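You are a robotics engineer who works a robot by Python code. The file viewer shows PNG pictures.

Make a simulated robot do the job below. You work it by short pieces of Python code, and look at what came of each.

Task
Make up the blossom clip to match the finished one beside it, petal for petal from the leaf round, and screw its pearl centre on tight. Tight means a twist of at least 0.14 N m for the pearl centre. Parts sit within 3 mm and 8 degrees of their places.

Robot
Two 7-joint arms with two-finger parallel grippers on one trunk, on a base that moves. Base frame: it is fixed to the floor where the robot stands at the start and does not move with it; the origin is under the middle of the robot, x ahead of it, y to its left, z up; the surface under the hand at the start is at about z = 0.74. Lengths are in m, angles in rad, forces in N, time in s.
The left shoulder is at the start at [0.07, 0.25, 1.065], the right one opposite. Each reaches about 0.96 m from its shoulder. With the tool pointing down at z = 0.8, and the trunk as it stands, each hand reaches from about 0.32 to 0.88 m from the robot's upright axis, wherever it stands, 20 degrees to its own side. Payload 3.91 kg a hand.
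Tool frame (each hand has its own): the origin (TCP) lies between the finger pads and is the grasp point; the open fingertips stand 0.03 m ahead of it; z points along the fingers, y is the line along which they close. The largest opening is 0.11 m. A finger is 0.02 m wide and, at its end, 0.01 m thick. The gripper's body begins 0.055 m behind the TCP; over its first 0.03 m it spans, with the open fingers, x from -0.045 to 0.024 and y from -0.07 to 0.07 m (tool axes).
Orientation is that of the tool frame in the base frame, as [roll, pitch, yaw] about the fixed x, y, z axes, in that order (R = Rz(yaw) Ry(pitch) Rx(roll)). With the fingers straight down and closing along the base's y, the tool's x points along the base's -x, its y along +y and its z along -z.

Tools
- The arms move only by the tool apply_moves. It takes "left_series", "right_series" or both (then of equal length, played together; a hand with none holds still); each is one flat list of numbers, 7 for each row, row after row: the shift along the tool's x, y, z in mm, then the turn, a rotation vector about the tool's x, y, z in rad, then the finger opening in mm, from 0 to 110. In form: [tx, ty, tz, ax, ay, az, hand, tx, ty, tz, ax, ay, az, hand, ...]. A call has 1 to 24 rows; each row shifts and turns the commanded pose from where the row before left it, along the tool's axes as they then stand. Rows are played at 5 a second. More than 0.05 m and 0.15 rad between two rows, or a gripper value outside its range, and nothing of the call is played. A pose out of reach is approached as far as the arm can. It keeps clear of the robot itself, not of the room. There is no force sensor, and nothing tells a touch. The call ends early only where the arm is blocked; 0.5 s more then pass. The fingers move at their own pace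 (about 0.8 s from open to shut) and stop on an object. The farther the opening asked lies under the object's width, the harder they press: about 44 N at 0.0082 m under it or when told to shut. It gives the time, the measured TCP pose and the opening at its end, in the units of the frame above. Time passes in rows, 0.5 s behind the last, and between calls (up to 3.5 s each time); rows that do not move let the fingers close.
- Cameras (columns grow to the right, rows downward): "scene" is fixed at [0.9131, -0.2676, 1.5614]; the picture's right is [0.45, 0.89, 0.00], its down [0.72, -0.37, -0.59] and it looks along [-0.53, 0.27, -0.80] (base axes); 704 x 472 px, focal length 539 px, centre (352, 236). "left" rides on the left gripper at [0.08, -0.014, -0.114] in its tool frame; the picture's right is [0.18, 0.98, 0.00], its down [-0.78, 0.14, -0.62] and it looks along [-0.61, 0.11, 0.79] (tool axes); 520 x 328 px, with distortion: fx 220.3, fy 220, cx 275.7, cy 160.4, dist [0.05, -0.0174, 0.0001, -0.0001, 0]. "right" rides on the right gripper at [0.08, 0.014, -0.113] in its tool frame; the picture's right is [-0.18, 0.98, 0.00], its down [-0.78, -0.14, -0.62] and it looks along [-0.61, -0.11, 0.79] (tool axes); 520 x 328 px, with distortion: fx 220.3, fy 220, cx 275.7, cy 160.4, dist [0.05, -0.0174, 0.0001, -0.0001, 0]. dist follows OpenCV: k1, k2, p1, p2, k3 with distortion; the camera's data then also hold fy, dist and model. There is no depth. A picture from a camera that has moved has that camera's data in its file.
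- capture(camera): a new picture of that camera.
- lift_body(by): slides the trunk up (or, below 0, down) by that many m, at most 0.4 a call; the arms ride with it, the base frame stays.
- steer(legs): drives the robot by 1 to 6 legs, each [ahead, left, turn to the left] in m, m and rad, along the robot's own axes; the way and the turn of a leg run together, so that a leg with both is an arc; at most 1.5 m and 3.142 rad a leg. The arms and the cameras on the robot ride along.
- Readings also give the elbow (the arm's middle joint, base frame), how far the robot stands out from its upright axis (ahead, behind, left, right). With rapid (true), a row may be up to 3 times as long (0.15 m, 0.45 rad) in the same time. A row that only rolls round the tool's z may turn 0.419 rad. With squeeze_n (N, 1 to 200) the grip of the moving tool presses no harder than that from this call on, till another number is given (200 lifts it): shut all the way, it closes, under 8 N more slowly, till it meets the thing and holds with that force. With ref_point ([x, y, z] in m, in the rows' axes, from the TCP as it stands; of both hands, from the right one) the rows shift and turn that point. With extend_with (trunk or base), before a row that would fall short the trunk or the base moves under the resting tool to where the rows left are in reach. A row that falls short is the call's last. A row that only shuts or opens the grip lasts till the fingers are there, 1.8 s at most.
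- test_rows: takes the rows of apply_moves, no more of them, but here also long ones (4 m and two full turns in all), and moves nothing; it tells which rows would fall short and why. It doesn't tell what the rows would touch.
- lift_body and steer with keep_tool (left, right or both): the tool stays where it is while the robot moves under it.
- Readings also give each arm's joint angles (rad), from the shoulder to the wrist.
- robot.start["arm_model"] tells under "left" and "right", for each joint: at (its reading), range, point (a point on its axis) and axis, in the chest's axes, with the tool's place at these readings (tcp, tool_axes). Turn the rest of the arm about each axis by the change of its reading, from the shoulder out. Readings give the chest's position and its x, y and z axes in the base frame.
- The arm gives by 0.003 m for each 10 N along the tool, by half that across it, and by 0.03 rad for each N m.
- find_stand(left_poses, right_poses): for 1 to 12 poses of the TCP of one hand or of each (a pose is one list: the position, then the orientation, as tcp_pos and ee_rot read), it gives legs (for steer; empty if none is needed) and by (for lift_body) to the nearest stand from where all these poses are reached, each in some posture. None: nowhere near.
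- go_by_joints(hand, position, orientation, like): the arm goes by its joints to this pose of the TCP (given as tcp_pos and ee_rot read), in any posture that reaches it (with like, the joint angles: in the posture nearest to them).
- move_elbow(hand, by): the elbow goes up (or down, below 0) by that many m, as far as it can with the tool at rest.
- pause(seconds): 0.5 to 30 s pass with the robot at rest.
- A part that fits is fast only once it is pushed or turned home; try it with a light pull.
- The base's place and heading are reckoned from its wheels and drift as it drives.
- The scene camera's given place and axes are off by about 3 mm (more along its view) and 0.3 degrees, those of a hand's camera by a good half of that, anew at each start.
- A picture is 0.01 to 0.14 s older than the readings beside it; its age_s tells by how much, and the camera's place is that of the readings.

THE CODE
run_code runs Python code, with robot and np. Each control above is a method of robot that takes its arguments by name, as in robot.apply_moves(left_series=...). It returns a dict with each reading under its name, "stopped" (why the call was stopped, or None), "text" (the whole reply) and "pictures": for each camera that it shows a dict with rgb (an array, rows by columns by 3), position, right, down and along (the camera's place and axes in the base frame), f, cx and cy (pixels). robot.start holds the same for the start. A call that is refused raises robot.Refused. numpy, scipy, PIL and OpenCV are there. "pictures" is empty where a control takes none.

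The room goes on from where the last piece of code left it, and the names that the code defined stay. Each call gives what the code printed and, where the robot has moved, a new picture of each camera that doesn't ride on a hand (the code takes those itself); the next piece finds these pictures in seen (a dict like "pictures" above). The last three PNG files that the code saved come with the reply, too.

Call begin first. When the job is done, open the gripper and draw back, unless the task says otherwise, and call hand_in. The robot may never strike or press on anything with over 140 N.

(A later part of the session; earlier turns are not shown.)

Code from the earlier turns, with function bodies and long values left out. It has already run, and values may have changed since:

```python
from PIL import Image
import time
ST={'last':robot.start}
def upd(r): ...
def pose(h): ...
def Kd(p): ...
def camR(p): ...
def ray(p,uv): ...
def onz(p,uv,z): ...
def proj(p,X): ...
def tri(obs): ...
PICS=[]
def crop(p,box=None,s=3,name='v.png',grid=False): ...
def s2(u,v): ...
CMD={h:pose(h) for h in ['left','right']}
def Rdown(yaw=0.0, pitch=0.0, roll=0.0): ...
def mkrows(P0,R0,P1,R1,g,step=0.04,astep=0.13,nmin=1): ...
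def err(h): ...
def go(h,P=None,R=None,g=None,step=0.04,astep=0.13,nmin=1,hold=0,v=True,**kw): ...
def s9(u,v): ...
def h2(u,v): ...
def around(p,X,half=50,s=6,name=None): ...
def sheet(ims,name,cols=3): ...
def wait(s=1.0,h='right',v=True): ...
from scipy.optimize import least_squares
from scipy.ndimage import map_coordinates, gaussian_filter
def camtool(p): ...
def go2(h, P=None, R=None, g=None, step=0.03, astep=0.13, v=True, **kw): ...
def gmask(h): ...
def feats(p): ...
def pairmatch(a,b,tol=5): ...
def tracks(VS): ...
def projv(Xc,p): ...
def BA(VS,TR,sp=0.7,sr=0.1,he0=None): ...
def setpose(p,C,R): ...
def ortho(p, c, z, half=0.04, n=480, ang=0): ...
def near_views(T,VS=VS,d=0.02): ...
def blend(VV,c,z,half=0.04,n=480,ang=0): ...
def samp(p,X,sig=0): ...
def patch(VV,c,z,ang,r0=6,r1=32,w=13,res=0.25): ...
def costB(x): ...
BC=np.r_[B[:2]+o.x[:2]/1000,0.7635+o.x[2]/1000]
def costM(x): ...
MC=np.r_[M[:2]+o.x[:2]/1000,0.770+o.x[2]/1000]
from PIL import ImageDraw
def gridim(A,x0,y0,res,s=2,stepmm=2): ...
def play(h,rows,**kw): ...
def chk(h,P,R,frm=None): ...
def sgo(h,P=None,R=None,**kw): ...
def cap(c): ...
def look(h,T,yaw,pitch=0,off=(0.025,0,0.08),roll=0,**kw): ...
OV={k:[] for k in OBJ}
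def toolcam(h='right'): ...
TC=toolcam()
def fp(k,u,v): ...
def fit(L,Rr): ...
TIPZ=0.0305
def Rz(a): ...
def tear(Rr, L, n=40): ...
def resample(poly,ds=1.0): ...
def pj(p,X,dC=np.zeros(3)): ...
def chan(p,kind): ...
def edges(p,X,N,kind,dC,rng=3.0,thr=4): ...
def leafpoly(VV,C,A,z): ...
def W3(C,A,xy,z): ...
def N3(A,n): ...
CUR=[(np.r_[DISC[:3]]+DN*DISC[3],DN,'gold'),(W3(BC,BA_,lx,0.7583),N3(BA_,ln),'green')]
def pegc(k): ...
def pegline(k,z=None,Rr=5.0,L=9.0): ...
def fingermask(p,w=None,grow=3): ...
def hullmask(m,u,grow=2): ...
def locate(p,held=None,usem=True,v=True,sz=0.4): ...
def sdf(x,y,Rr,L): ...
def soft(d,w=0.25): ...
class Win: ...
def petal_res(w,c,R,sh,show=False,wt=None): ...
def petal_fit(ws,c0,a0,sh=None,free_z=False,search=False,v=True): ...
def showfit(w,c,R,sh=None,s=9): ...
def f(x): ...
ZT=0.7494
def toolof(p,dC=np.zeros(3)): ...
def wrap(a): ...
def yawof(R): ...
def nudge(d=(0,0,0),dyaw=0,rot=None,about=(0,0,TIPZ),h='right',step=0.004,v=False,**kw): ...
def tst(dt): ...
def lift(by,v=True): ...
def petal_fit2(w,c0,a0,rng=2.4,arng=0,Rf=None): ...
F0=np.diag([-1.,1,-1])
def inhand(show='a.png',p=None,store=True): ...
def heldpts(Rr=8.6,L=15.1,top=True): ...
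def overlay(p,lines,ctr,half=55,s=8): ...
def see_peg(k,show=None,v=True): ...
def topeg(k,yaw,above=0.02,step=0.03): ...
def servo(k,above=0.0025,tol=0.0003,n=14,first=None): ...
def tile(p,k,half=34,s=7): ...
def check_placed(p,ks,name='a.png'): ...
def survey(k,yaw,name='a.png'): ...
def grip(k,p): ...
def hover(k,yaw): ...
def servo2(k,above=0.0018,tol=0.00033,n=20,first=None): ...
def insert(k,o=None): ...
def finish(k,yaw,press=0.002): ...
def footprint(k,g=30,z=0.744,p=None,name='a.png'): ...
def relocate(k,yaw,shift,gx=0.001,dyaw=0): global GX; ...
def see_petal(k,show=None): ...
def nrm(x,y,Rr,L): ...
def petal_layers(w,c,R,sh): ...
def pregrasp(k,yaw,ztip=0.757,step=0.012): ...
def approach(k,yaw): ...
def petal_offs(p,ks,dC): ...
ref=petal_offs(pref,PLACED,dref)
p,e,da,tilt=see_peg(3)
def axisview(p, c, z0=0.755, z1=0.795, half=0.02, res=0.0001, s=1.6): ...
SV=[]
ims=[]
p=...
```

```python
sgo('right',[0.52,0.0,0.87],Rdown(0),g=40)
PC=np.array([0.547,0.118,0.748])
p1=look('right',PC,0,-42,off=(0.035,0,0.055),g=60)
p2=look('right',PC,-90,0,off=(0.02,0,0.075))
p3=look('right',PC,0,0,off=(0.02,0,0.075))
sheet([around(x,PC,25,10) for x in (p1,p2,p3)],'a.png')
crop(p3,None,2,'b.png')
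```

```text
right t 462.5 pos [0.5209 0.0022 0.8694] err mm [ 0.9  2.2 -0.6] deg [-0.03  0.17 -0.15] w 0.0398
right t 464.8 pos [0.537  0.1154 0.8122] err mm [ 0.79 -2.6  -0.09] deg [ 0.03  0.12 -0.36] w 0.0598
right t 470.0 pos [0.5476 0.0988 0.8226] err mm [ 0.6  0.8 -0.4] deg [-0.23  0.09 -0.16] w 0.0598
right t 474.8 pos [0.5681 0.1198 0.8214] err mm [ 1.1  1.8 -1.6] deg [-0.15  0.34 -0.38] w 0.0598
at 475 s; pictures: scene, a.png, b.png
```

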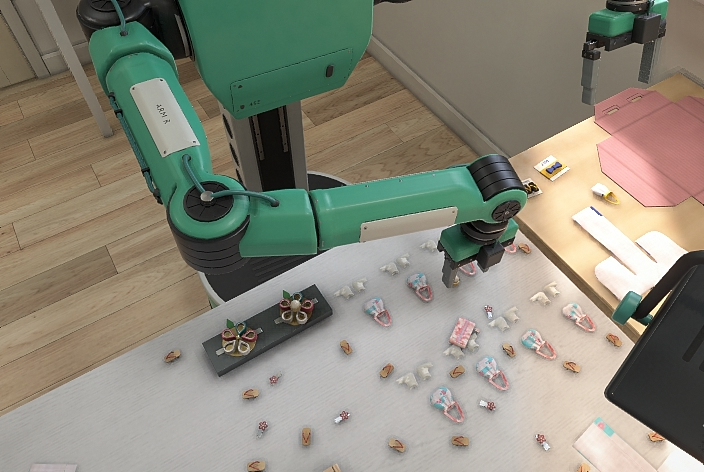

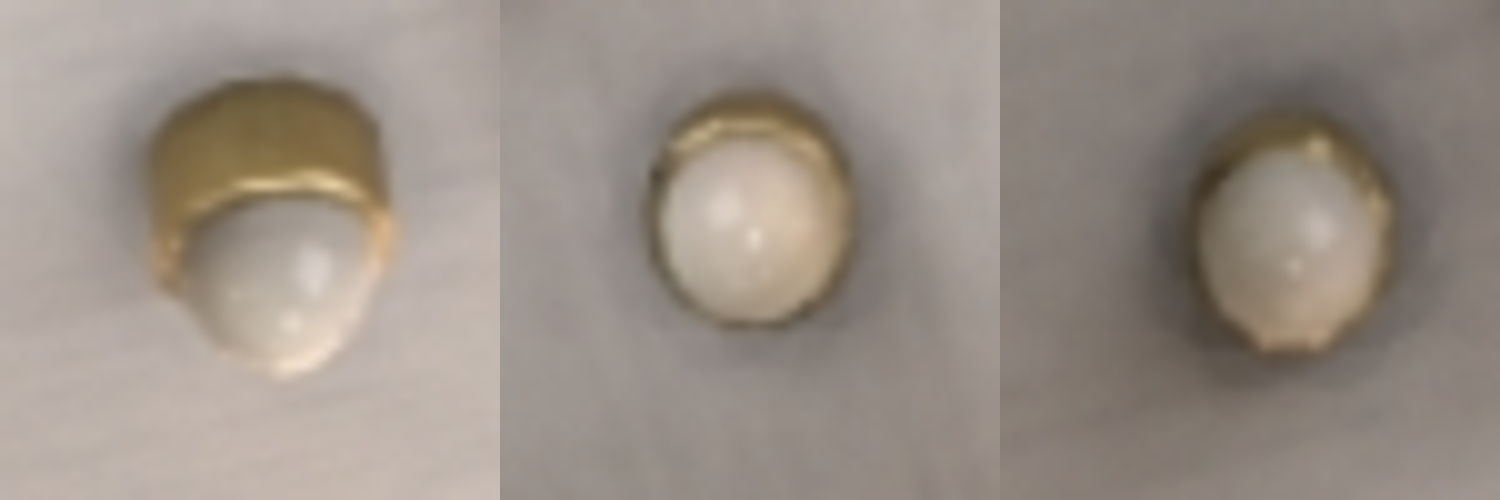

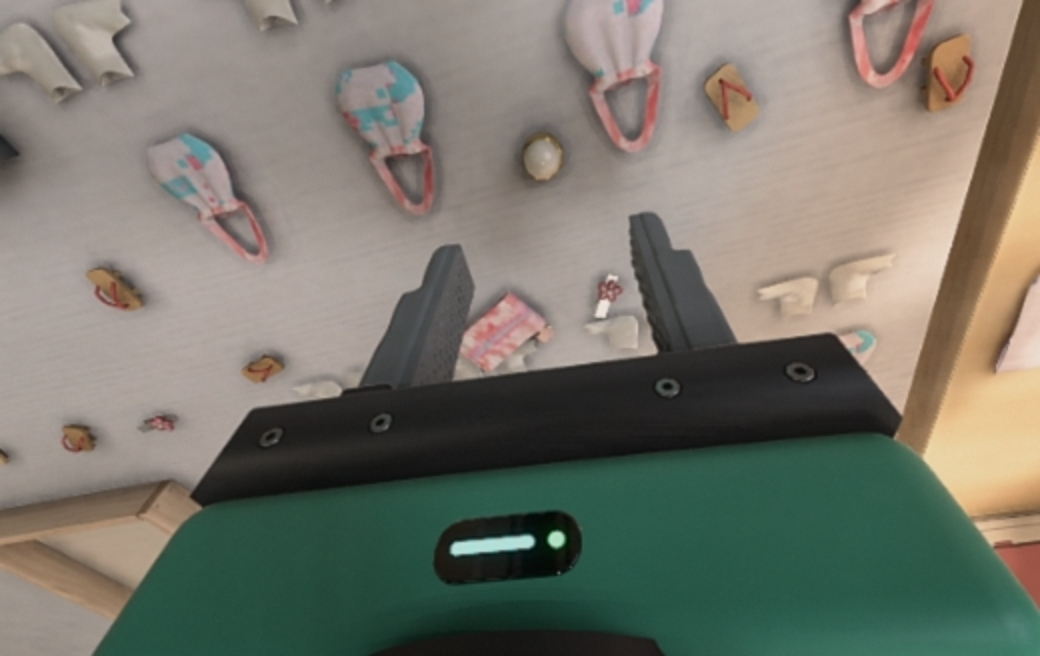

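```python
PS=dict(Rc=8.7,Hc=8.0,Rs=7.2,zs=9.3)
def pearl_layers(w,c,R,sh):
    D=w.D@R;C=(w.C-c)@R*1000
    def at(z):
        t=(z-C[2])/D[:,2];return C[0]+t*D[:,0],C[1]+t*D[:,1]
    x0,y0=at(sh['Hc']);x1,y1=at(0)
    dx,dy=x1-x0,y1-y0;f=np.clip(-(x0*dx+y0*dy)/(dx*dx+dy*dy+1e-9),0,1)
    dh=np.hypot(x0+f*dx,y0+f*dy)-sh['Rc'];do=np.hypot(x0,y0)-sh['Rc']
    S=np.array([0,0,sh['zs']])-C;t=D@S;pv=D*t[:,None]-S;rr=np.linalg.norm(pv,axis=1)
    ds=rr-sh['Rs'];n=(pv-D*np.sqrt(np.clip(sh['Rs']**2-rr**2,0,None))[:,None])/sh['Rs']
    zhit=sh['zs']+n[:,2]*sh['Rs']
    s=soft(ds)*np.where(do<0,soft(sh['Hc']-zhit,0.3),1)
    o=soft(do)*(1-s);wl=(soft(dh)-soft(do))*(1-s);bg=1-s-o-wl
    db=(np.hypot(x1,y1)-sh['Rc']).clip(0);xs,ys=x0/10,y0/10
    L=[bg,bg*xs,bg*ys,bg*np.exp(-db/3),wl,wl*xs,wl*ys,o,o*xs,o*ys,s,s*n[:,0],s*n[:,1],s*n[:,2]]
    return L,np.minimum(dh,ds)
def gres(lay,w,c,R,sh,wt=None,show=False,marg=2.5):
    L,dh=lay(w,c,R,sh)
    A=np.stack([w.down(l).ravel() for l in L],1).astype(float)
    if wt is None: wt=(w.ok.ravel()&(w.down(dh).ravel()<marg)).astype(float)
    Y=w.im.reshape(-1,3);Aw=A*wt[:,None]
    co=np.linalg.solve(Aw.T@Aw+1e-4*np.eye(A.shape[1]),Aw.T@(Y*wt[:,None]))
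    if show: return (A@co).reshape(w.n,w.n,3),wt
    E=(A@co-Y)*wt[:,None];m=E.mean(1,keepdims=True)
    return (m+(E-m)*3).ravel()
def pearl_fit(w,c0,R=np.eye(3),rng=2.4):
    wt=gres(pearl_layers,w,c0,R,PS,show=True,marg=4.5)[1];g=np.arange(-rng,rng+0.01,0.8)
    c0=np.array(min((np.sum(gres(pearl_layers,w,c0+[dx/1000,dy/1000,0],R,PS,wt)**2),tuple(c0+[dx/1000,dy/1000,0])) for dx in g for dy in g)[1])
    for it in range(2):
        wt=gres(pearl_layers,w,c0,R,PS,show=True)[1]
        o=least_squares(lambda y:gres(pearl_layers,w,c0+np.r_[y-10,0]/1000,R,PS,wt),[10.,10.],diff_step=0.005,max_nfev=15)
        c0=c0+np.r_[o.x-10,0]/1000
    return c0,np.sqrt(np.sum(o.fun**2)/3/wt.sum())
def pshow(w,c,R=np.eye(3),s=9):
    im,wt=gres(pearl_layers,w,c,R,PS,show=True)
    im=np.where(wt.reshape(w.n,w.n,1)>0,im,w.im*0.5)
    return Image.fromarray(np.clip(np.concatenate([w.im,im],1),0,255).astype(np.uint8)).resize((w.n*2*s,w.n*s),Image.BICUBIC)
ZTAB=ZT-0.0098
PC=np.array([0.547,0.118,ZTAB])
ws=[Win(x,x,PC+[0,0,0.008],23) for x in (p1,p2,p3,OV['pearl'][0])]
cs=[pearl_fit(w,PC,rng=4)[0] for w in ws];print(np.array(cs)*1000)
keys=list(PS);wts=[gres(pearl_layers,w,c,np.eye(3),PS,show=True)[1] for w,c in zip(ws,cs)]
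def f(x):
    x=x-10;sh=dict(zip(keys,x[:4]))
    return np.concatenate([gres(pearl_layers,w,c+np.r_[x[4+2*i:6+2*i],0]/1000,np.eye(3),sh,wt) for i,(w,c,wt) in enumerate(zip(ws,cs,wts))])
o=least_squares(f,np.r_[[PS[k] for k in keys],np.zeros(8)]+10,diff_step=0.004,max_nfev=15);x=o.x-10
PS=dict(zip(keys,x[:4]));print(PS)
cs=[c+np.r_[x[4+2*i:6+2*i],0]/1000 for i,c in enumerate(cs)];print(np.array(cs)*1000)
print(tri([(w.cam,proj(w.cam,c)[0]) for w,c in zip(ws,cs)]))
sheet([pshow(w,c) for w,c in zip(ws,cs)],'a.png',2)
# the model's pearl
obs=[]
for i in [2,3,6,7,11,12,13,15,20,21,24,25]:
    w=Win(PICS[i],PICS[i],np.r_[MC[:2],0.778],22);c,rms=pearl_fit(w,np.r_[MC[:2],0.7697],rng=0.8);obs.append((PICS[i],proj(PICS[i],c)[0]))
print(tri(obs),MC)
```

```text
[[547.3988 119.1374 739.6   ]
 [547.2983 120.085  739.6   ]
 [547.4551 120.8676 739.6   ]
 [547.2995 119.9559 739.6   ]]
{'Rc': np.float64(8.68822177633448), 'Hc': np.float64(6.939315284585149), 'Rs': np.float64(7.07251619360385), 'zs': np.float64(9.09726134665144)}
[[548.2159 119.0284 739.6   ]
 [547.1474 119.9136 739.6   ]
 [547.7401 120.8316 739.6   ]
 [547.4362 120.0004 739.6   ]]
(array([0.5473, 0.12  , 0.7403]), [array([ 1.24, -0.22]), array([0.15, 0.06]), array([-1.01, -0.08]), array([0.01, 0.05])])
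(array([ 0.4836, -0.1557,  0.7704]), [array([-0.07, -0.15]), array([-0.03,  0.21]), array([-0.35, -0.26]), array([0.3 , 0.26]), array([-0.02, -0.26]), array([-0.08,  0.19]), array([ 0.05, -0.1 ]), array([-0.16, -0.18]), array([-0.15,  0.17]), array([-0.24, -0.41]), array([-0.01,  0.3 ]), array([0.42, 0.14])]) [ 0.4838 -0.1557  0.7694]
at 475 s; pictures: a.png
```

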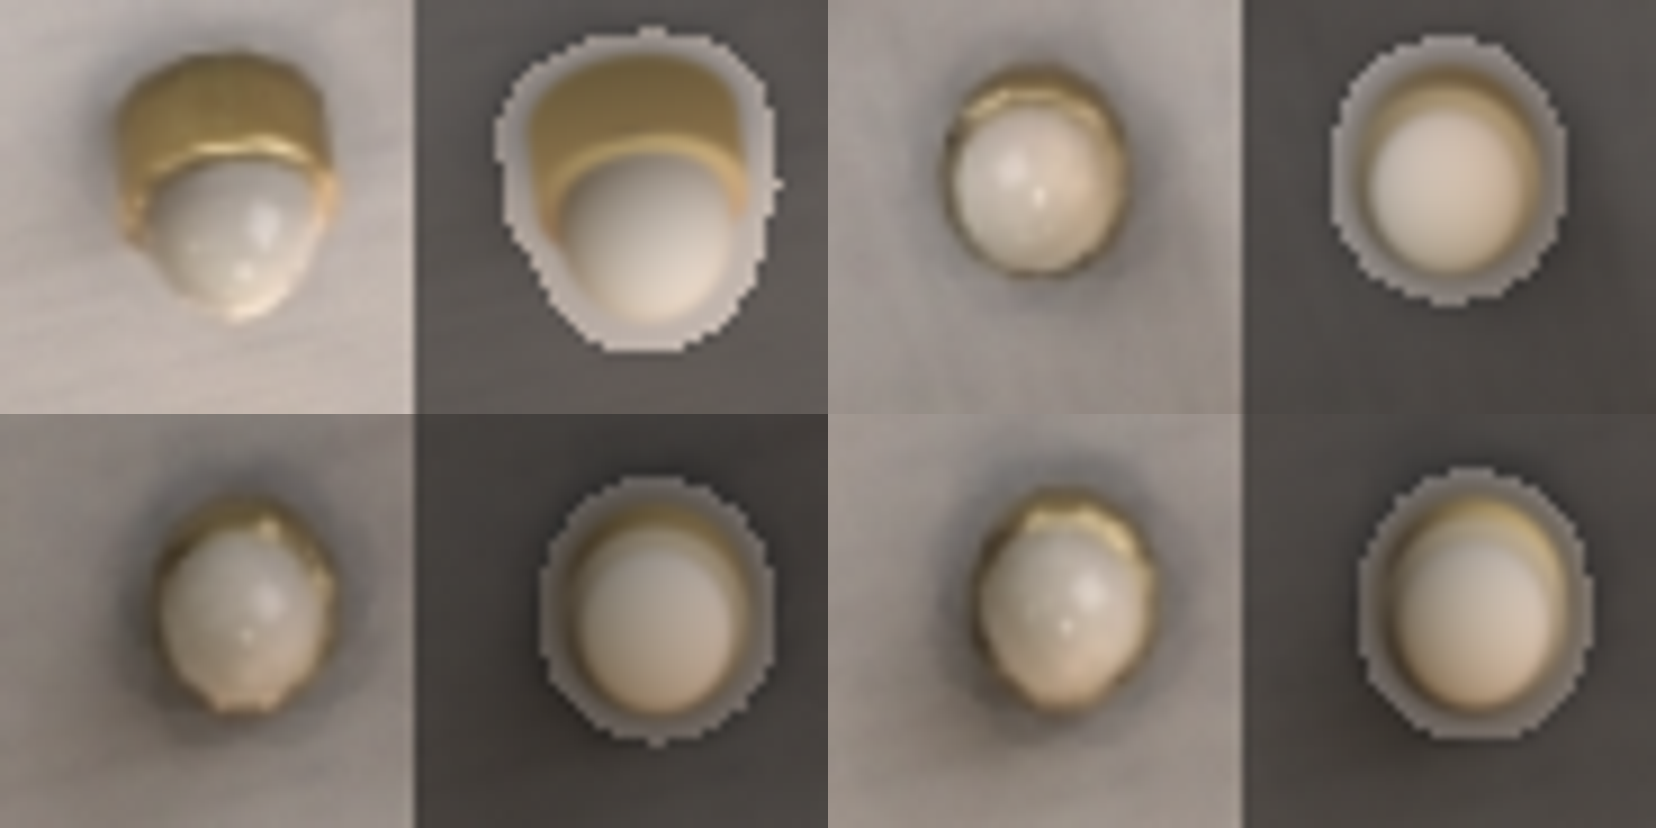

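```python
PC=np.array([0.5473,0.1200,0.7402])
PX=np.array([0.0,0.0003])
def see_pearl(show=None,c0=None):
    p=cap('right');c0=PC if c0 is None else c0
    w=Win(p,p,c0+[0,0,0.008],23,w=p['w']);c,rms=pearl_fit(w,c0)
    P,R=toolof(p);q=R.T@(c-P);d=c-(P+R@[PX[0],PX[1],q[2]]);tilt=np.degrees(np.cross(R[:,2],[0,0,-1]));zt=(P+R@[0,0,TIPZ])[2]
    print('  pearl',np.round(c*1000,2),'rms',round(rms,1),'in tool',np.round(q*1000,2),'tipz',round(zt*1000,2),'tilt',np.round(tilt,2),'w',p['w'])
    if show:sheet([pshow(w,c),around(p,c,46,4.5)],show,2)
    if np.linalg.norm(c-c0)>0.004:raise RuntimeError('bad fit')
    return p,c,np.r_[d[:2],0],zt,tilt
R=Rdown(-90)
sgo('right',np.r_[PC[:2],0.78]-R@[0,0,TIPZ],R,g=30,step=0.012)
p,c,d,zt,tilt=see_pearl('a.png')
nudge(d+[0,0,0.763-zt],rot=tilt*0.6,step=0.004)
p,c,d,zt,tilt=see_pearl()
assert np.linalg.norm(d)<0.003
nudge(d*0.7+[0,0,0.751-zt],step=0.003)
p,c,d,zt,tilt=see_pearl()
for i in range(8):
    nudge(d*0.6+[0,0,(0.7440-zt)*(1 if i==0 else 0.6)],step=0.002);wait(0.5,v=False)
    p,c,d,zt,tilt=see_pearl('b.png')
    if np.linalg.norm(d)<0.0005 and abs(zt-0.7440)<0.0006:break
```

```text
right t 479.6 pos [0.5473 0.1227 0.8109] err mm [0.  2.7 0.4] deg [-0.34  0.21 -0.56] w 0.0301
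  pearl [546.55 120.1  740.2 ] rms 8.8 in tool [-1.9  -0.57 69.75] tipz 779.44 tilt [ 0.27 -0.17  0.  ] w 0.0301
  pearl [547.02 119.16 740.2 ] rms 10.0 in tool [ 0.77  0.51 53.7 ] tipz 763.4 tilt [-0.08 -0.01 -0.  ] w 0.0301
  pearl [548.18 118.76 740.2 ] rms 11.7 in tool [-0.52  0.63 41.37] tipz 751.08 tilt [-0.09 -0.01 -0.  ] w 0.0301
  pearl [548.75 119.21 740.2 ] rms 14.2 in tool [-0.22  0.44 34.  ] tipz 743.7 tilt [-0.14  0.05  0.  ] w 0.0301
at 484 s; pictures: scene, a.png, b.png
```

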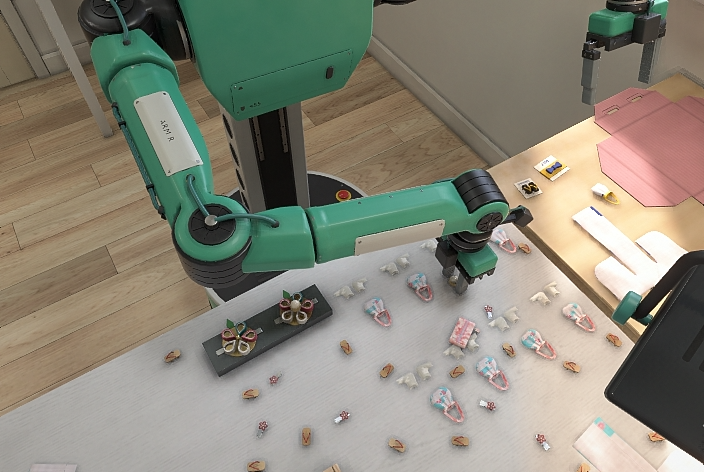

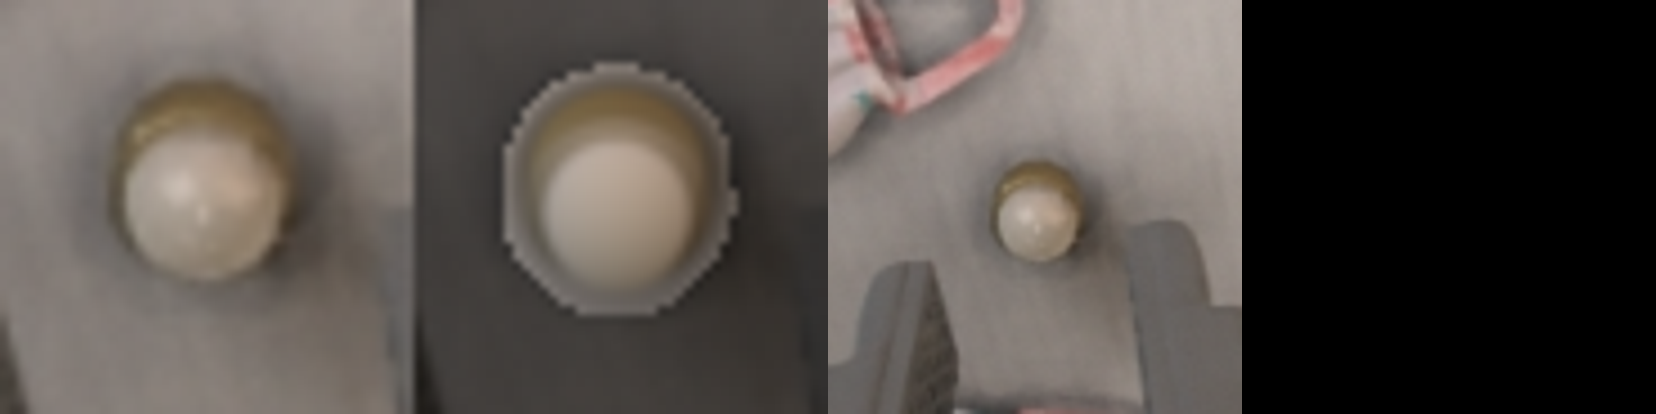

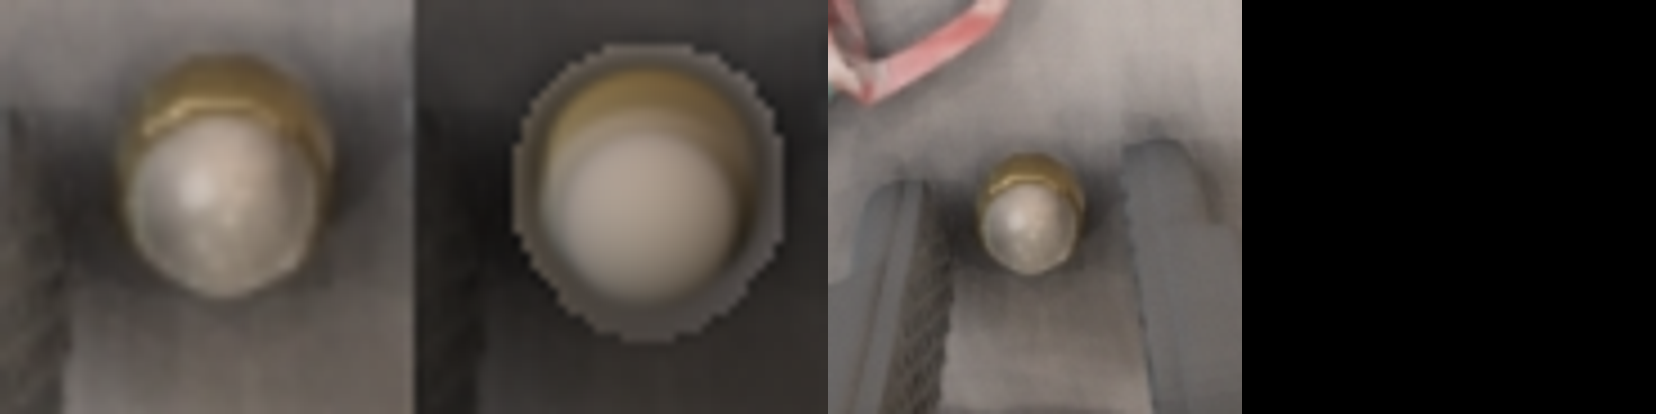

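```python
go('right',g=23,hold=1,v=False)
go('right',g=0,hold=3,squeeze_n=5,v=False);wait(1)
def shift_of(pa,pb,box):
    a=pa['rgb'].astype(np.float32);b=pb['rgb'].astype(np.float32)
    yy,xx=np.mgrid[box[1]:box[3],box[0]:box[2]]
    def F(im):
        g=im[...,0]*1.5-im[...,2]*0.8;g=np.log(np.clip(g,5,None));return gaussian_filter(g,0.7)-gaussian_filter(g,3)
    A=F(a)[yy,xx];Bm=F(b)
    def f(s):
        v=map_coordinates(Bm,[yy+s[1],xx+s[0]],order=3);return (v/v.std()-A/A.std()).ravel()
    s0=min(((np.sum(f([dx,dy])**2),dx,dy) for dx in (-1,0,1) for dy in range(-4,5)))[1:]
    return least_squares(lambda s:f(s-10),np.array(s0)+10.,diff_step=0.005).x-10
p0=cap('right');FT=[p0]
u=np.round(pj(TC,[0,0.0003,0.027])[0]).astype(int);box=(u[0]-8,u[1]-17,u[0]+9,u[1]+10)
pxmm=(pj(TC,[0,0,0.026])-pj(TC,[0,0,0.027]))[0];print(pxmm)
for i in range(8):
    lift(-0.001,v=False);p=cap('right');FT.append(p)
    s=shift_of(p0,p,box);slip=s[1]/pxmm[1]
    print(i+1,'shift',np.round(s,2),'slip mm',round(slip,2),'tcp z',pose('right')[0][2],'camz',round(p['raw'][0][2],4),'errz',round(err('right')[0][2],2),'w',p['w'])
    if slip>1.3:break
sheet([crop(x,(u[0]-25,u[1]-25,u[0]+25,u[1]+25),6,None) for x in FT],'a.png',5)
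```

```text
wait t 487.5 pos [0.5484 0.1192 0.7741] err [ 1.69  0.96 -0.48] [ 0.07  0.14 -0.33] w 0.0171 chest [0.003, 0.0022, 1.0642]
[-0.0129  0.6956]
1 shift [0.03 0.09] slip mm 0.13 tcp z 0.774 camz 0.8847 errz 0.42 w 0.0171
2 shift [0.01 0.1 ] slip mm 0.14 tcp z 0.774 camz 0.8847 errz 1.42 w 0.0171
3 shift [0.16 0.71] slip mm 1.02 tcp z 0.7724 camz 0.8835 errz 0.82 w 0.0172
4 shift [0.03 1.74] slip mm 2.5 tcp z 0.7715 camz 0.8834 errz 0.92 w 0.0171
at 490 s; pictures: scene, a.png
```

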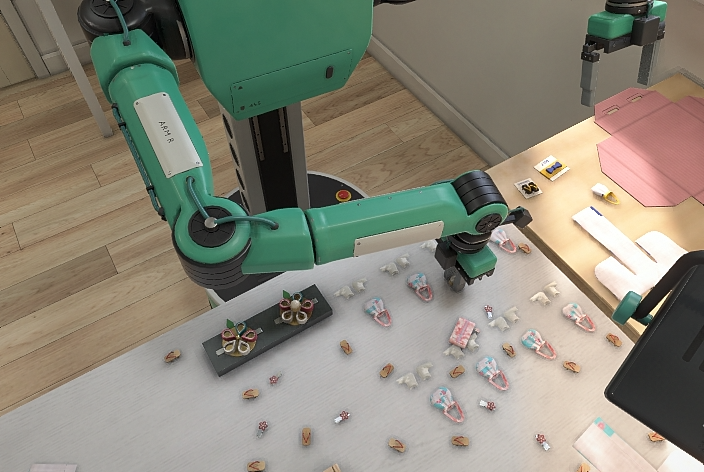

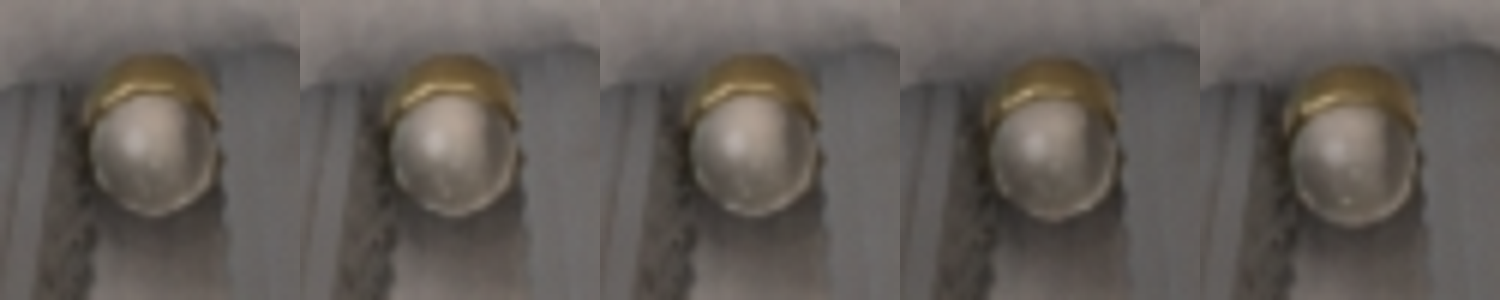

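```python
go('right',g=23,hold=1,v=False)
lift(0.0042);wait(1)
go('right',g=0,hold=3,squeeze_n=7,v=False);wait(0.5,v=False)
go('right',hold=1,squeeze_n=12,v=False);wait(1)
p0=cap('right');FT=[p0];print(toolof(p0)[0]);tot=0
for by in [0.002,0.001,0.001,0.001,0.001,0.001,0.001,0.001,0.001]:
    lift(-by,v=False);tot+=by;p=cap('right');FT.append(p)
    s=shift_of(p0,p,box);slip=s[1]/pxmm[1]
    print(round(tot*1000,1),'shift',np.round(s,2),'slip mm',round(slip,2),'tcp z',pose('right')[0][2],'camz',round(p['raw'][0][2],4),'errz',round(err('right')[0][2],2),'w',p['w'])
    if slip>1.2:break
sheet([crop(x,(u[0]-25,u[1]-25,u[0]+25,u[1]+25),6,None) for x in FT],'a.png',5)
```

```text
lift 0.0042 t 491.5 chest [0.0035, 0.0021, 1.0682] pos [0.5477 0.1192 0.7725] err [ 0.99  0.96 -2.28] None
  wait t 492.5 pos [0.5475 0.1195 0.774 ] err [ 0.79  1.26 -0.78] [ 0.01  0.2  -0.33] w 0.0232 chest [0.0037, 0.0022, 1.0681]
  wait t 496.1 pos [0.5469 0.1193 0.7737] err [ 0.19  1.06 -1.08] [-0.57  0.02 -0.45] w 0.017 chest [0.0037, 0.0022, 1.0681]
[0.5471 0.1196 0.7739]
2.0 shift [0.02 0.02] slip mm 0.03 tcp z 0.7736 camz 0.8856 errz 0.82 w 0.017
3.0 shift [0.17 0.62] slip mm 0.9 tcp z 0.7724 camz 0.8834 errz 0.62 w 0.0163
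4.0 shift [0.11 0.62] slip mm 0.9 tcp z 0.7724 camz 0.8834 errz 1.62 w 0.0163
5.0 shift [0.12 0.64] slip mm 0.92 tcp z 0.7724 camz 0.8834 errz 2.62 w 0.0163
6.0 shift [0.1  0.67] slip mm 0.96 tcp z 0.7724 camz 0.8834 errz 3.62 w 0.0163
7.0 shift [0.08 1.08] slip mm 1.55 tcp z 0.772 camz 0.883 errz 4.22 w 0.0163
at 500 s; pictures: scene, a.png
```

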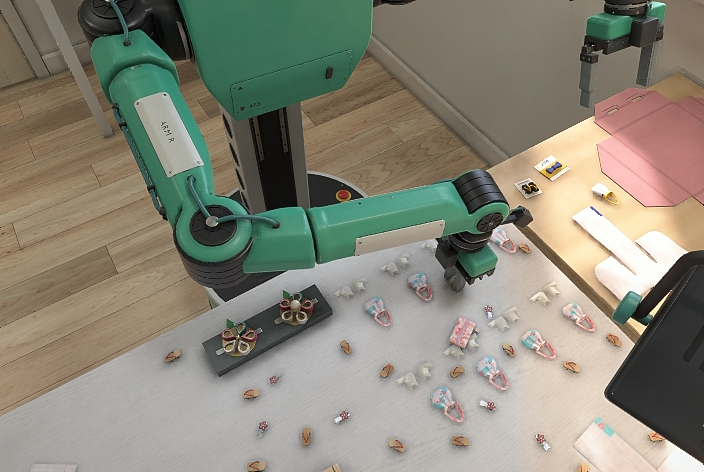

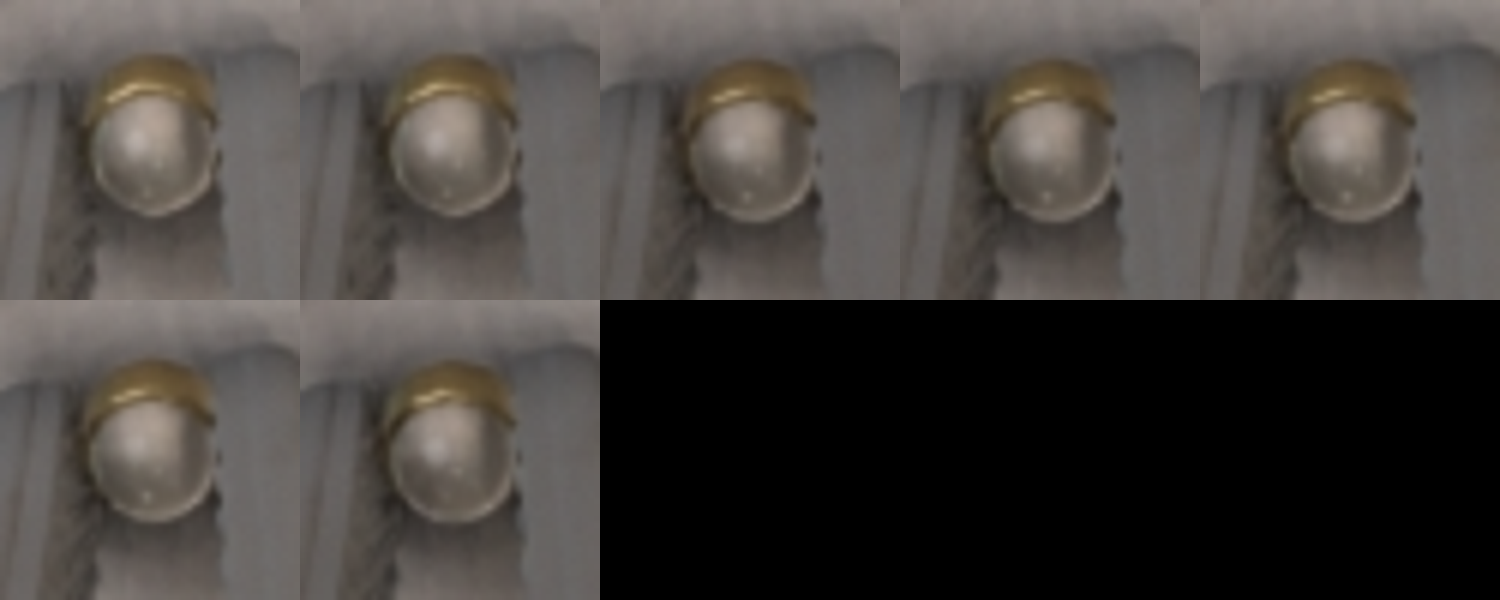

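```python
lift(0.005);p=cap('right');P,R=toolof(p);zb=(R.T@(np.r_[PC[:2],ZTAB]-P))[2];print('bottom in tool z',zb)
lift(0.002)
nudge([0,0,0.012],step=0.004)
sgo('right',CMD['right'][0]+[0.02,-0.10,0.06],Rdown(-40),step=0.02)
p=cap('right');PH=p
w=Win(p,TC,np.array([0,0,zb-0.008]),23,w=p['w']);c,rms=pearl_fit(w,np.array([0,0.0003,zb-0.0006]),F0);print(c*1000,rms)
def circ(c,r,n=48):
    a=np.linspace(0,2*np.pi,n,endpoint=False);return c+np.c_[r*np.cos(a),r*np.sin(a),0*a]
def sph(cam,c,r,n=48):
    v=c-cam['position'];v/=np.linalg.norm(v);e1=np.cross(v,[0,1,0]);e1/=np.linalg.norm(e1);e2=np.cross(v,e1);a=np.linspace(0,2*np.pi,n,endpoint=False)
    return c+r*(np.cos(a)[:,None]*e1+np.sin(a)[:,None]*e2)
def plines(c):
    return [(pj(TC,circ(c,0.0085)),(0,255,0)),(pj(TC,circ(c-[0,0,0.007],0.0085)),(0,255,255)),(pj(TC,sph(TC,c-[0,0,0.0091],0.0071)),(255,0,0))]
sheet([pshow(w,c,F0,s=11),overlay(p,plines(c),pj(TC,c-[0,0,0.006])[0],23,16)],'a.png',2)
```

```text
lift 0.005 t 501.0 chest [0.0022, 0.0029, 1.0629] pos [0.5476 0.1182 0.7721] err [ 0.89 -0.04 -0.68] None
bottom in tool z 0.032185927563361964
lift 0.002 t 501.7 chest [0.0031, 0.0014, 1.0658] pos [0.5473 0.1195 0.7737] err [ 0.59  1.26 -1.08] None
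right t 505.3 pos [0.5678 0.0181 0.8451] err mm [ 1.09 -0.14 -1.68] deg [-0.13  0.34 -0.26] w 0.0161
[ 2.2405  0.6778 31.5859] 14.376741002127394
at 505 s; pictures: scene
```

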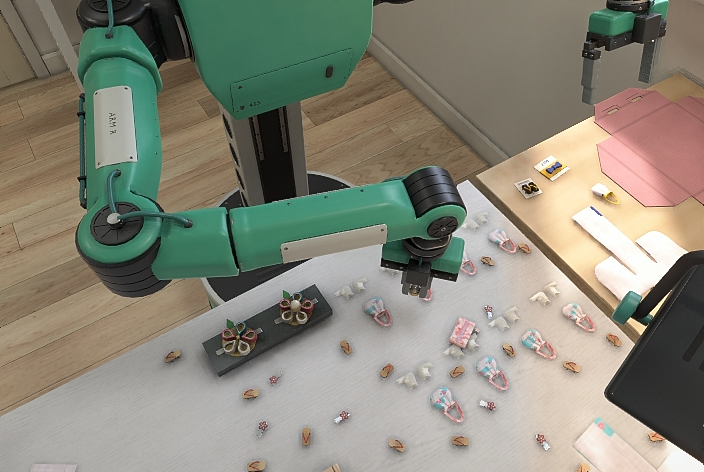

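```python
sheet([pshow(w,c,F0,s=11),overlay(p,plines(c),pj(TC,c-[0,0,0.006])[0],23,16)],'pearl1.png',2)
print(p['w'])
```

```text
0.0161
at 505 s; pictures: none, as the robot has not moved
```

View /workdir/runs/start0/pearl1.png

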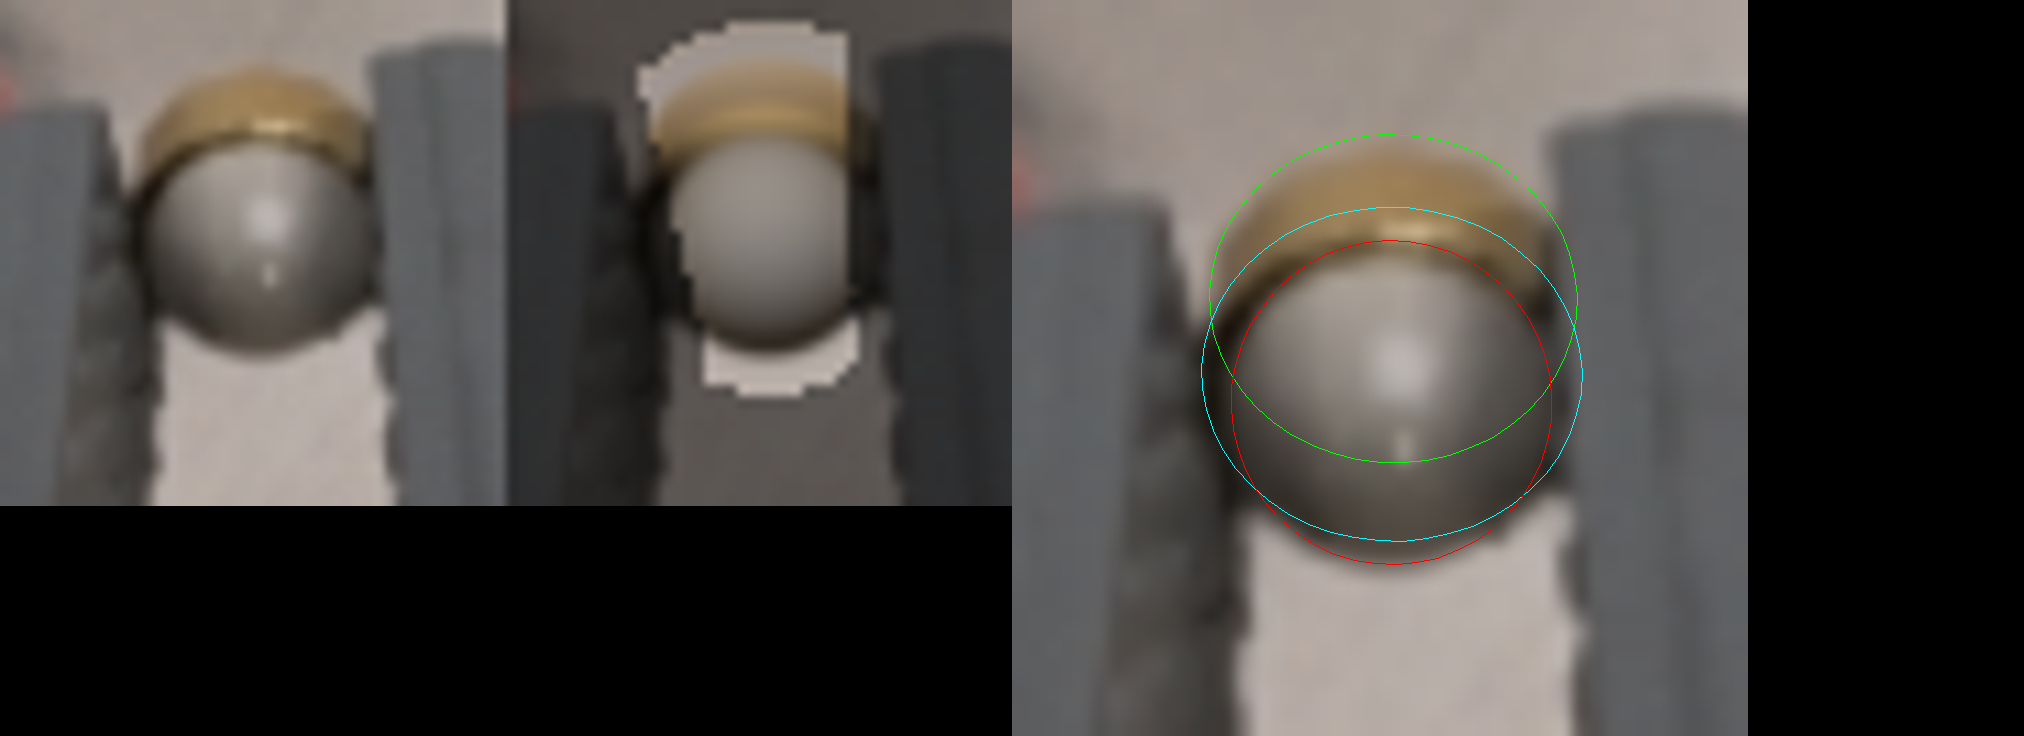

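```python
import os
print(os.getcwd(),[(f,os.path.getsize(f),round(time.time()-os.path.getmtime(f))) for f in os.listdir('.') if f.endswith('png')])
print(sheet)
```

```text
/workdir/runs/start0 [('pearl1.png', 308605, 14), ('a.png', 308605, 78), ('c.png', 240088, 674), ('s.png', 615685, 2890), ('left.png', 550776, 2920), ('b.png', 211604, 207), ('right.png', 554511, 2919)]
<function sheet at 0x7f2de4abf1a0>
at 505 s; pictures: none, as the robot has not moved
```

```python
def pearl_edge(p,cam,c,R,v=False):
    # two silhouettes: near foot of the collar, far side of the ball; solve the place across the axis
    up=R[:,2]
    for it,rng in enumerate([3,2,1.5]):
        d=cam['position']-c;d-=up*(d@up);d/=np.linalg.norm(d);e=np.cross(up,d)
        a=np.radians(np.arange(-50,51,5));N1=np.cos(a)[:,None]*d+np.sin(a)[:,None]*e;X1=N1*0.0083
        s=c+up*0.0091;vv=s-cam['position'];vv/=np.linalg.norm(vv);e2=np.cross(vv,e);e2*=-np.sign(e2@d)
        a=np.radians(np.arange(-25,26,5));N2=np.cos(a)[:,None]*e2+np.sin(a)[:,None]*e;X2=up*0.0091+N2*0.0072
        E=[]
        for X,N,ch,sg in [(X1,N1,'gold',1),(X2,N2,'lum',0)]:
            u=pj(cam,c+X);n=pj(cam,c+X+N*1e-4)-u;n/=np.linalg.norm(n,axis=1)[:,None]
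            t=np.arange(-rng-0.75,rng+0.76,0.125);q=u[:,None]+n[:,None]*t[None,:,None]
            val=map_coordinates(chan(p,ch),[q[...,1],q[...,0]],order=3);g=val[:,:-12]-val[:,12:]
            if sg==0:g=np.abs(g)
            E.append((X,u+n*t[6:-6][g.argmax(1)][:,None],n))
        f=lambda y:np.concatenate([np.sum((pj(cam,c+R@np.r_[y,0]/1000+X)-ee)*n,1)*wt for (X,ee,n),wt in zip(E,(1,1.3))])
        o=least_squares(f,[0,0],loss='cauchy',f_scale=0.4);c=c+R@np.r_[o.x,0]/1000
    if v:print('  edge res',np.round(np.median(o.fun[:21]),2),np.round(np.median(o.fun[21:]),2))
    return c
cH=pearl_edge(PH,TC,np.array([0.0017,0.0003,zb]),F0,True);print(cH*1000)
for x in (p2,p3,OV['pearl'][0]):print(pearl_edge(x,x,np.r_[PC[:2],ZTAB],np.eye(3),True)*1000)
R=Rdown(-90)
sgo('right',np.r_[PC[:2],ZTAB+0.02]-R@cH,R,step=0.02)
def bot():
    p=cap('right');P,R=toolof(p);return p,P+R@cH
p,b=bot();nudge([0,0,ZTAB+0.003-b[2]],step=0.003);wait(0.5,v=False)
p,b=bot();print(b);lift(ZTAB-0.0005-b[2]);p,b=bot();print(b)
go('right',g=24,hold=1)
PC=np.r_[b[:2],ZTAB]
def see_pearl2(name=None):
    p=cap('right');c=pearl_edge(p,p,PC,np.eye(3));P,R=toolof(p);q=R.T@(c-P);zt=(P+R@[0,0,TIPZ])[2]
    print('  pearl',np.round(c*1000,2),'in tool',np.round(q*1000,2),'tipz',round(zt*1000,2),'w',p['w'])
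    if name:overlay(p,plines(q),pj(TC,q-[0,0,0.006])[0],23,14).save(name)
    return p,q,zt
p,q,zt=see_pearl2('a.png')
```

```text
edge res 0.14 0.65
[ 1.4412  0.4365 32.1859]
  edge res 0.12 0.99
[547.3342 119.8396 739.6   ]
  edge res -0.14 -0.16
[546.8933 120.9948 739.6   ]
  edge res -0.12 -0.16
[546.6365 120.3125 739.6   ]
right t 508.0 pos [0.5479 0.1197 0.7918] err mm [1.04 1.14 0.01] deg [ 0.17  0.09 -0.16] w 0.0161
[0.5474 0.1212 0.7429]
lift -0.003831867340718831 t 510.9 chest [0.0038, 0.0026, 1.0657] pos [0.5473 0.1177 0.7718] err [ 0.44 -0.86  0.7 ] None
[0.548  0.1194 0.7396]
right t 513.0 pos [0.5466 0.119  0.771 ] err mm [-0.26  0.44 -0.1 ] deg [-0.17  0.15 -0.33] w 0.0265
  pearl [547.97 119.81 739.6 ] in tool [ 1.39  0.57 30.72] tipz 739.83 w 0.0265
at 513 s; pictures: scene, a.png
```

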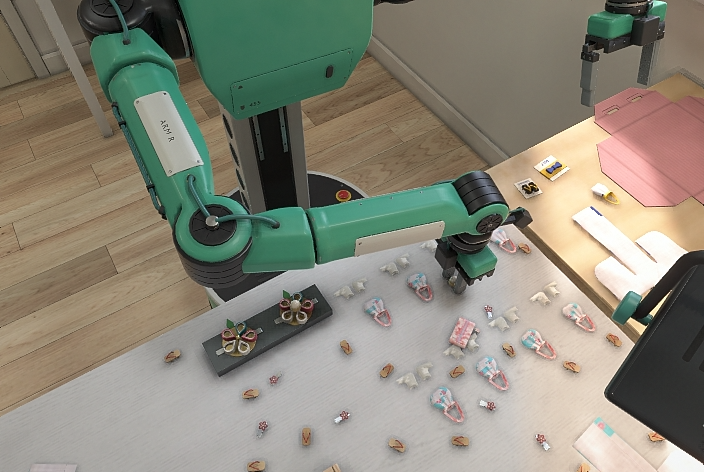

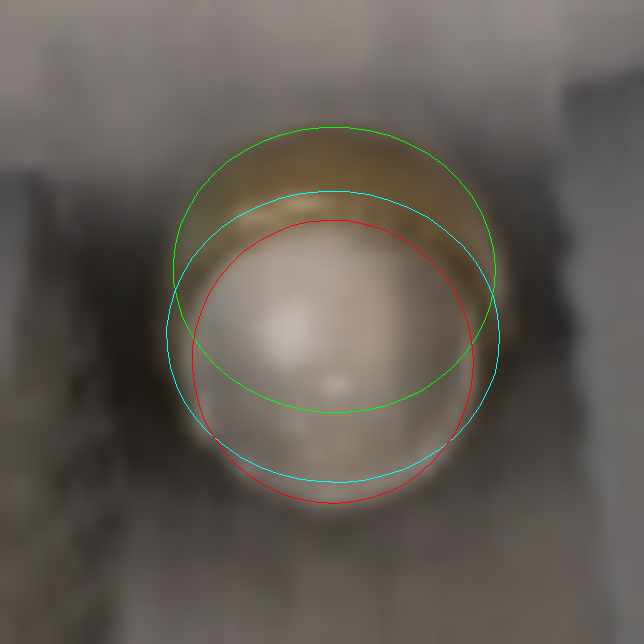

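```python
lift(0.0022);p,q,zt=see_pearl2()
for i in range(10):
    d=np.array([q[0]-0.0001,q[1]-0.0003,0])
    if abs(d[0])<0.0003 and abs(d[1])<0.0006 and abs(zt-0.7418)<0.0007:break
    nudge(toolof(p)[1]@d*0.55+[0,0,(0.7418-zt)*0.4],step=0.001);wait(0.7,v=False)
    p,q,zt=see_pearl2()
z1=q[2]
go('right',g=0,hold=4,squeeze_n=7,v=False);wait(0.7)
go('right',hold=1,squeeze_n=10,v=False)
p,q,zt=see_pearl2();zb=0.3*z1+0.7*q[2]
nudge([0,0,0.012],step=0.004)
sgo('right',CMD['right'][0]+[0.04,-0.14,0.06],Rdown(-20),step=0.025)
p=cap('right');PH=p
cH=pearl_edge(PH,TC,np.array([0.0,0.0003,zb]),F0,True);print(cH*1000,p['w'])
overlay(p,plines(cH),pj(TC,cH-[0,0,0.006])[0],23,14).save('a.png')
```

```text
lift 0.0022 t 514.2 chest [0.0041, 0.0028, 1.0657] pos [0.5474 0.1187 0.7733] err [0.54 0.14 0.  ] None
  pearl [548.14 119.78 739.6 ] in tool [ 0.7   0.59 33.76] tipz 742.86 w 0.0239
  pearl [548.21 119.15 739.6 ] in tool [ 1.03  0.63 31.65] tipz 740.76 w 0.0239
  pearl [548.16 120.62 739.6 ] in tool [-0.1  -0.14 33.21] tipz 742.3 w 0.0239
  wait t 519.3 pos [0.5484 0.1208 0.7722] err [ 1.19  1.4  -1.09] [-0.29  0.26 -0.33] w 0.0165 chest [0.0041, 0.0028, 1.0657]
  pearl [548.52 120.65 739.6 ] in tool [-0.5   0.56 33.39] tipz 742.49 w 0.0162
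right t 524.3 pos [ 0.5887 -0.0207  0.8449] err mm [ 1.49 -0.1  -0.39] deg [-0.09  0.34 -0.37] w 0.0162
  edge res 0.11 0.82
[-0.226   0.4949 33.3346] 0.0162
at 524 s; pictures: scene, a.png
```

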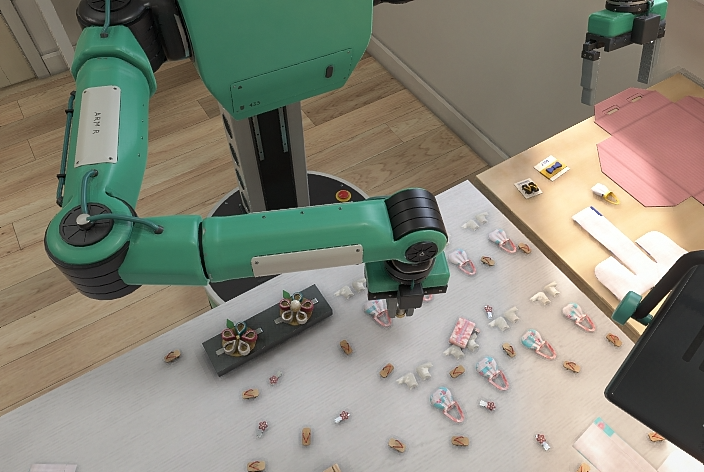

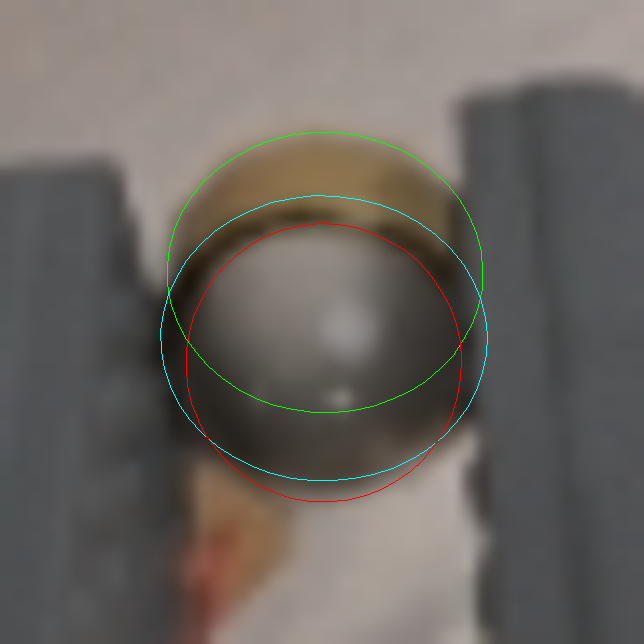

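```python
cH=np.array([0.00005,0.00035,0.0333])
STUD=np.r_[BC[:2],0.7765]
def see_stud(show=None,usepet=True):
    p=cap('right')
    hp=pj(TC,np.r_[circ(cH,0.009),circ(cH-[0,0,0.016],0.008)])
    dC=locate(p,hp,v=False);p['dC']=dC
    P,R=toolof(p,dC);b=P+R@cH;e=STUD-b;tilt=np.degrees(np.cross(R[:,2],[0,0,-1]));po=np.zeros(2);ks=[]
    if usepet:
        m=fingermask(p,p['w'],1);hullmask(m,hp,1)
        for k in range(5):
            uv=np.round(pj(p,pegline(k,0.7694,7,12.5),dC)).astype(int)
            if m[uv[:,1],uv[:,0]].mean()<0.12:ks.append(k)
        if ks:
            o=petal_offs(p,ks,dC);po=np.mean([o[k][:2]-POFF[k] for k in ks],0)/1000
    e2=e+np.r_[po*0.6,0]
    print('  need xy',np.round(e[:2]*1000,2),'petals say +',np.round(po*1000,2),ks,'bottom z',round(b[2]*1000,2),'yaw',round(yawof(R),2),'tilt',np.round(tilt[:2],2),'errz',round(err('right')[0][2],2),'w',p['w'])
    if show:
        L=[(pj(p,pegline(j,0.7694,5.75,10.6),dC),(0,255,0)) for j in range(5)]+[(pj(p,CUR[0][0],dC),(0,0,255)),(pj(p,circ(STUD,0.0014),dC),(255,0,0)),(pj(p,circ(STUD-[0,0,0.007],0.002),dC),(255,0,0))]
        ctr=pj(p,BC+[0,0,0.008],dC)[0]
        sheet([overlay(p,[],ctr,55,7),overlay(p,L,ctr,55,7)],show,2)
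    return p,e2,b,tilt
pall=[x for x in PICS if x['cam']=='right' and 0.039<x.get('w',0)<0.041][-1]
oa=petal_offs(pall,range(5),locate(pall));print(oa)
POFF={k:(oa[k][:2]+ref[k][:2])/2 if k in ref else oa[k][:2] for k in range(5)};print(POFF)
R=Rdown(40)
sgo('right',STUD+[0,0,0.045]-R@cH,R)
sgo('right',STUD+[0,0,0.018]-R@cH,R,step=0.008)
print(ST['last']['text'])
p,e,b,tilt=see_stud('a.png')
```

```text
locate d [-0.55 -0.32 -0.28] n 145 med 0.13
{0: array([-0.4336,  0.1182, -0.1761]), 1: array([-0.2176,  0.1101,  0.7132]), 2: array([-0.0255,  0.1337,  1.1352]), 3: array([ 0.275 ,  0.0382, -0.5116]), 4: array([-0.1561,  0.4612,  1.6174])}
{0: array([-0.3565,  0.1106]), 1: array([-0.1314,  0.113 ]), 2: array([0.078, 0.114]), 3: array([0.275 , 0.0382]), 4: array([-0.079,  0.367])}
right t 527.6 pos [ 0.4921 -0.2608  0.8545] err mm [-1.26 -1.33 -0.3 ] deg [ 0.07  0.06 -0.49] w 0.0162
right t 529.3 pos [ 0.4939 -0.2602  0.8272] err mm [ 0.54 -0.73 -0.6 ] deg [ 0.07  0.06 -0.49] w 0.0162
t: 529.3
left_tcp_pos: [0.4691, 0.4302, 1.026]
left_ee_rot: [3.141, 0.343, -3.139]
left_width: 0.1101
left_joint angles: [1.709, 1.47, -1.302, 2.154, 1.587, -1.634, 0.682]
left_elbow: [0.1323, 0.646, 1.0832]
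right_tcp_pos: [0.4939, -0.2602, 0.8272]
right_ee_rot: [3.14, 0.0, -2.452]
right_width: 0.0162
right_joint angles: [1.457, 1.005, -1.58, 2.086, -1.676, 1.508, -2.747]
right_elbow: [0.2976, -0.5765, 1.0417]
right joints allow a turn about the tool's z of: [5.76, -0.175]
trunk travel left (down, up): [-0.501, 0.439]
robot x, y, heading: [-0.0027, 0.0024, -0.007]
stands out: [0.547, 0.29, 0.721, 0.647]
chest position: [0.0025, -0.0003, 1.0683]
chest axes: [[1.0, 0.0, -0.0029], [0.0, 1.0, -0.0005], [0.0029, 0.0005, 1.0]]
  need xy [ 0.11 -0.76] petals say + [0.25 0.25] [2, 3, 4] bottom z 793.46 yaw 39.49 tilt [-0.06 -0.03] errz -0.6 w 0.0162
at 529 s; pictures: scene, a.png
```

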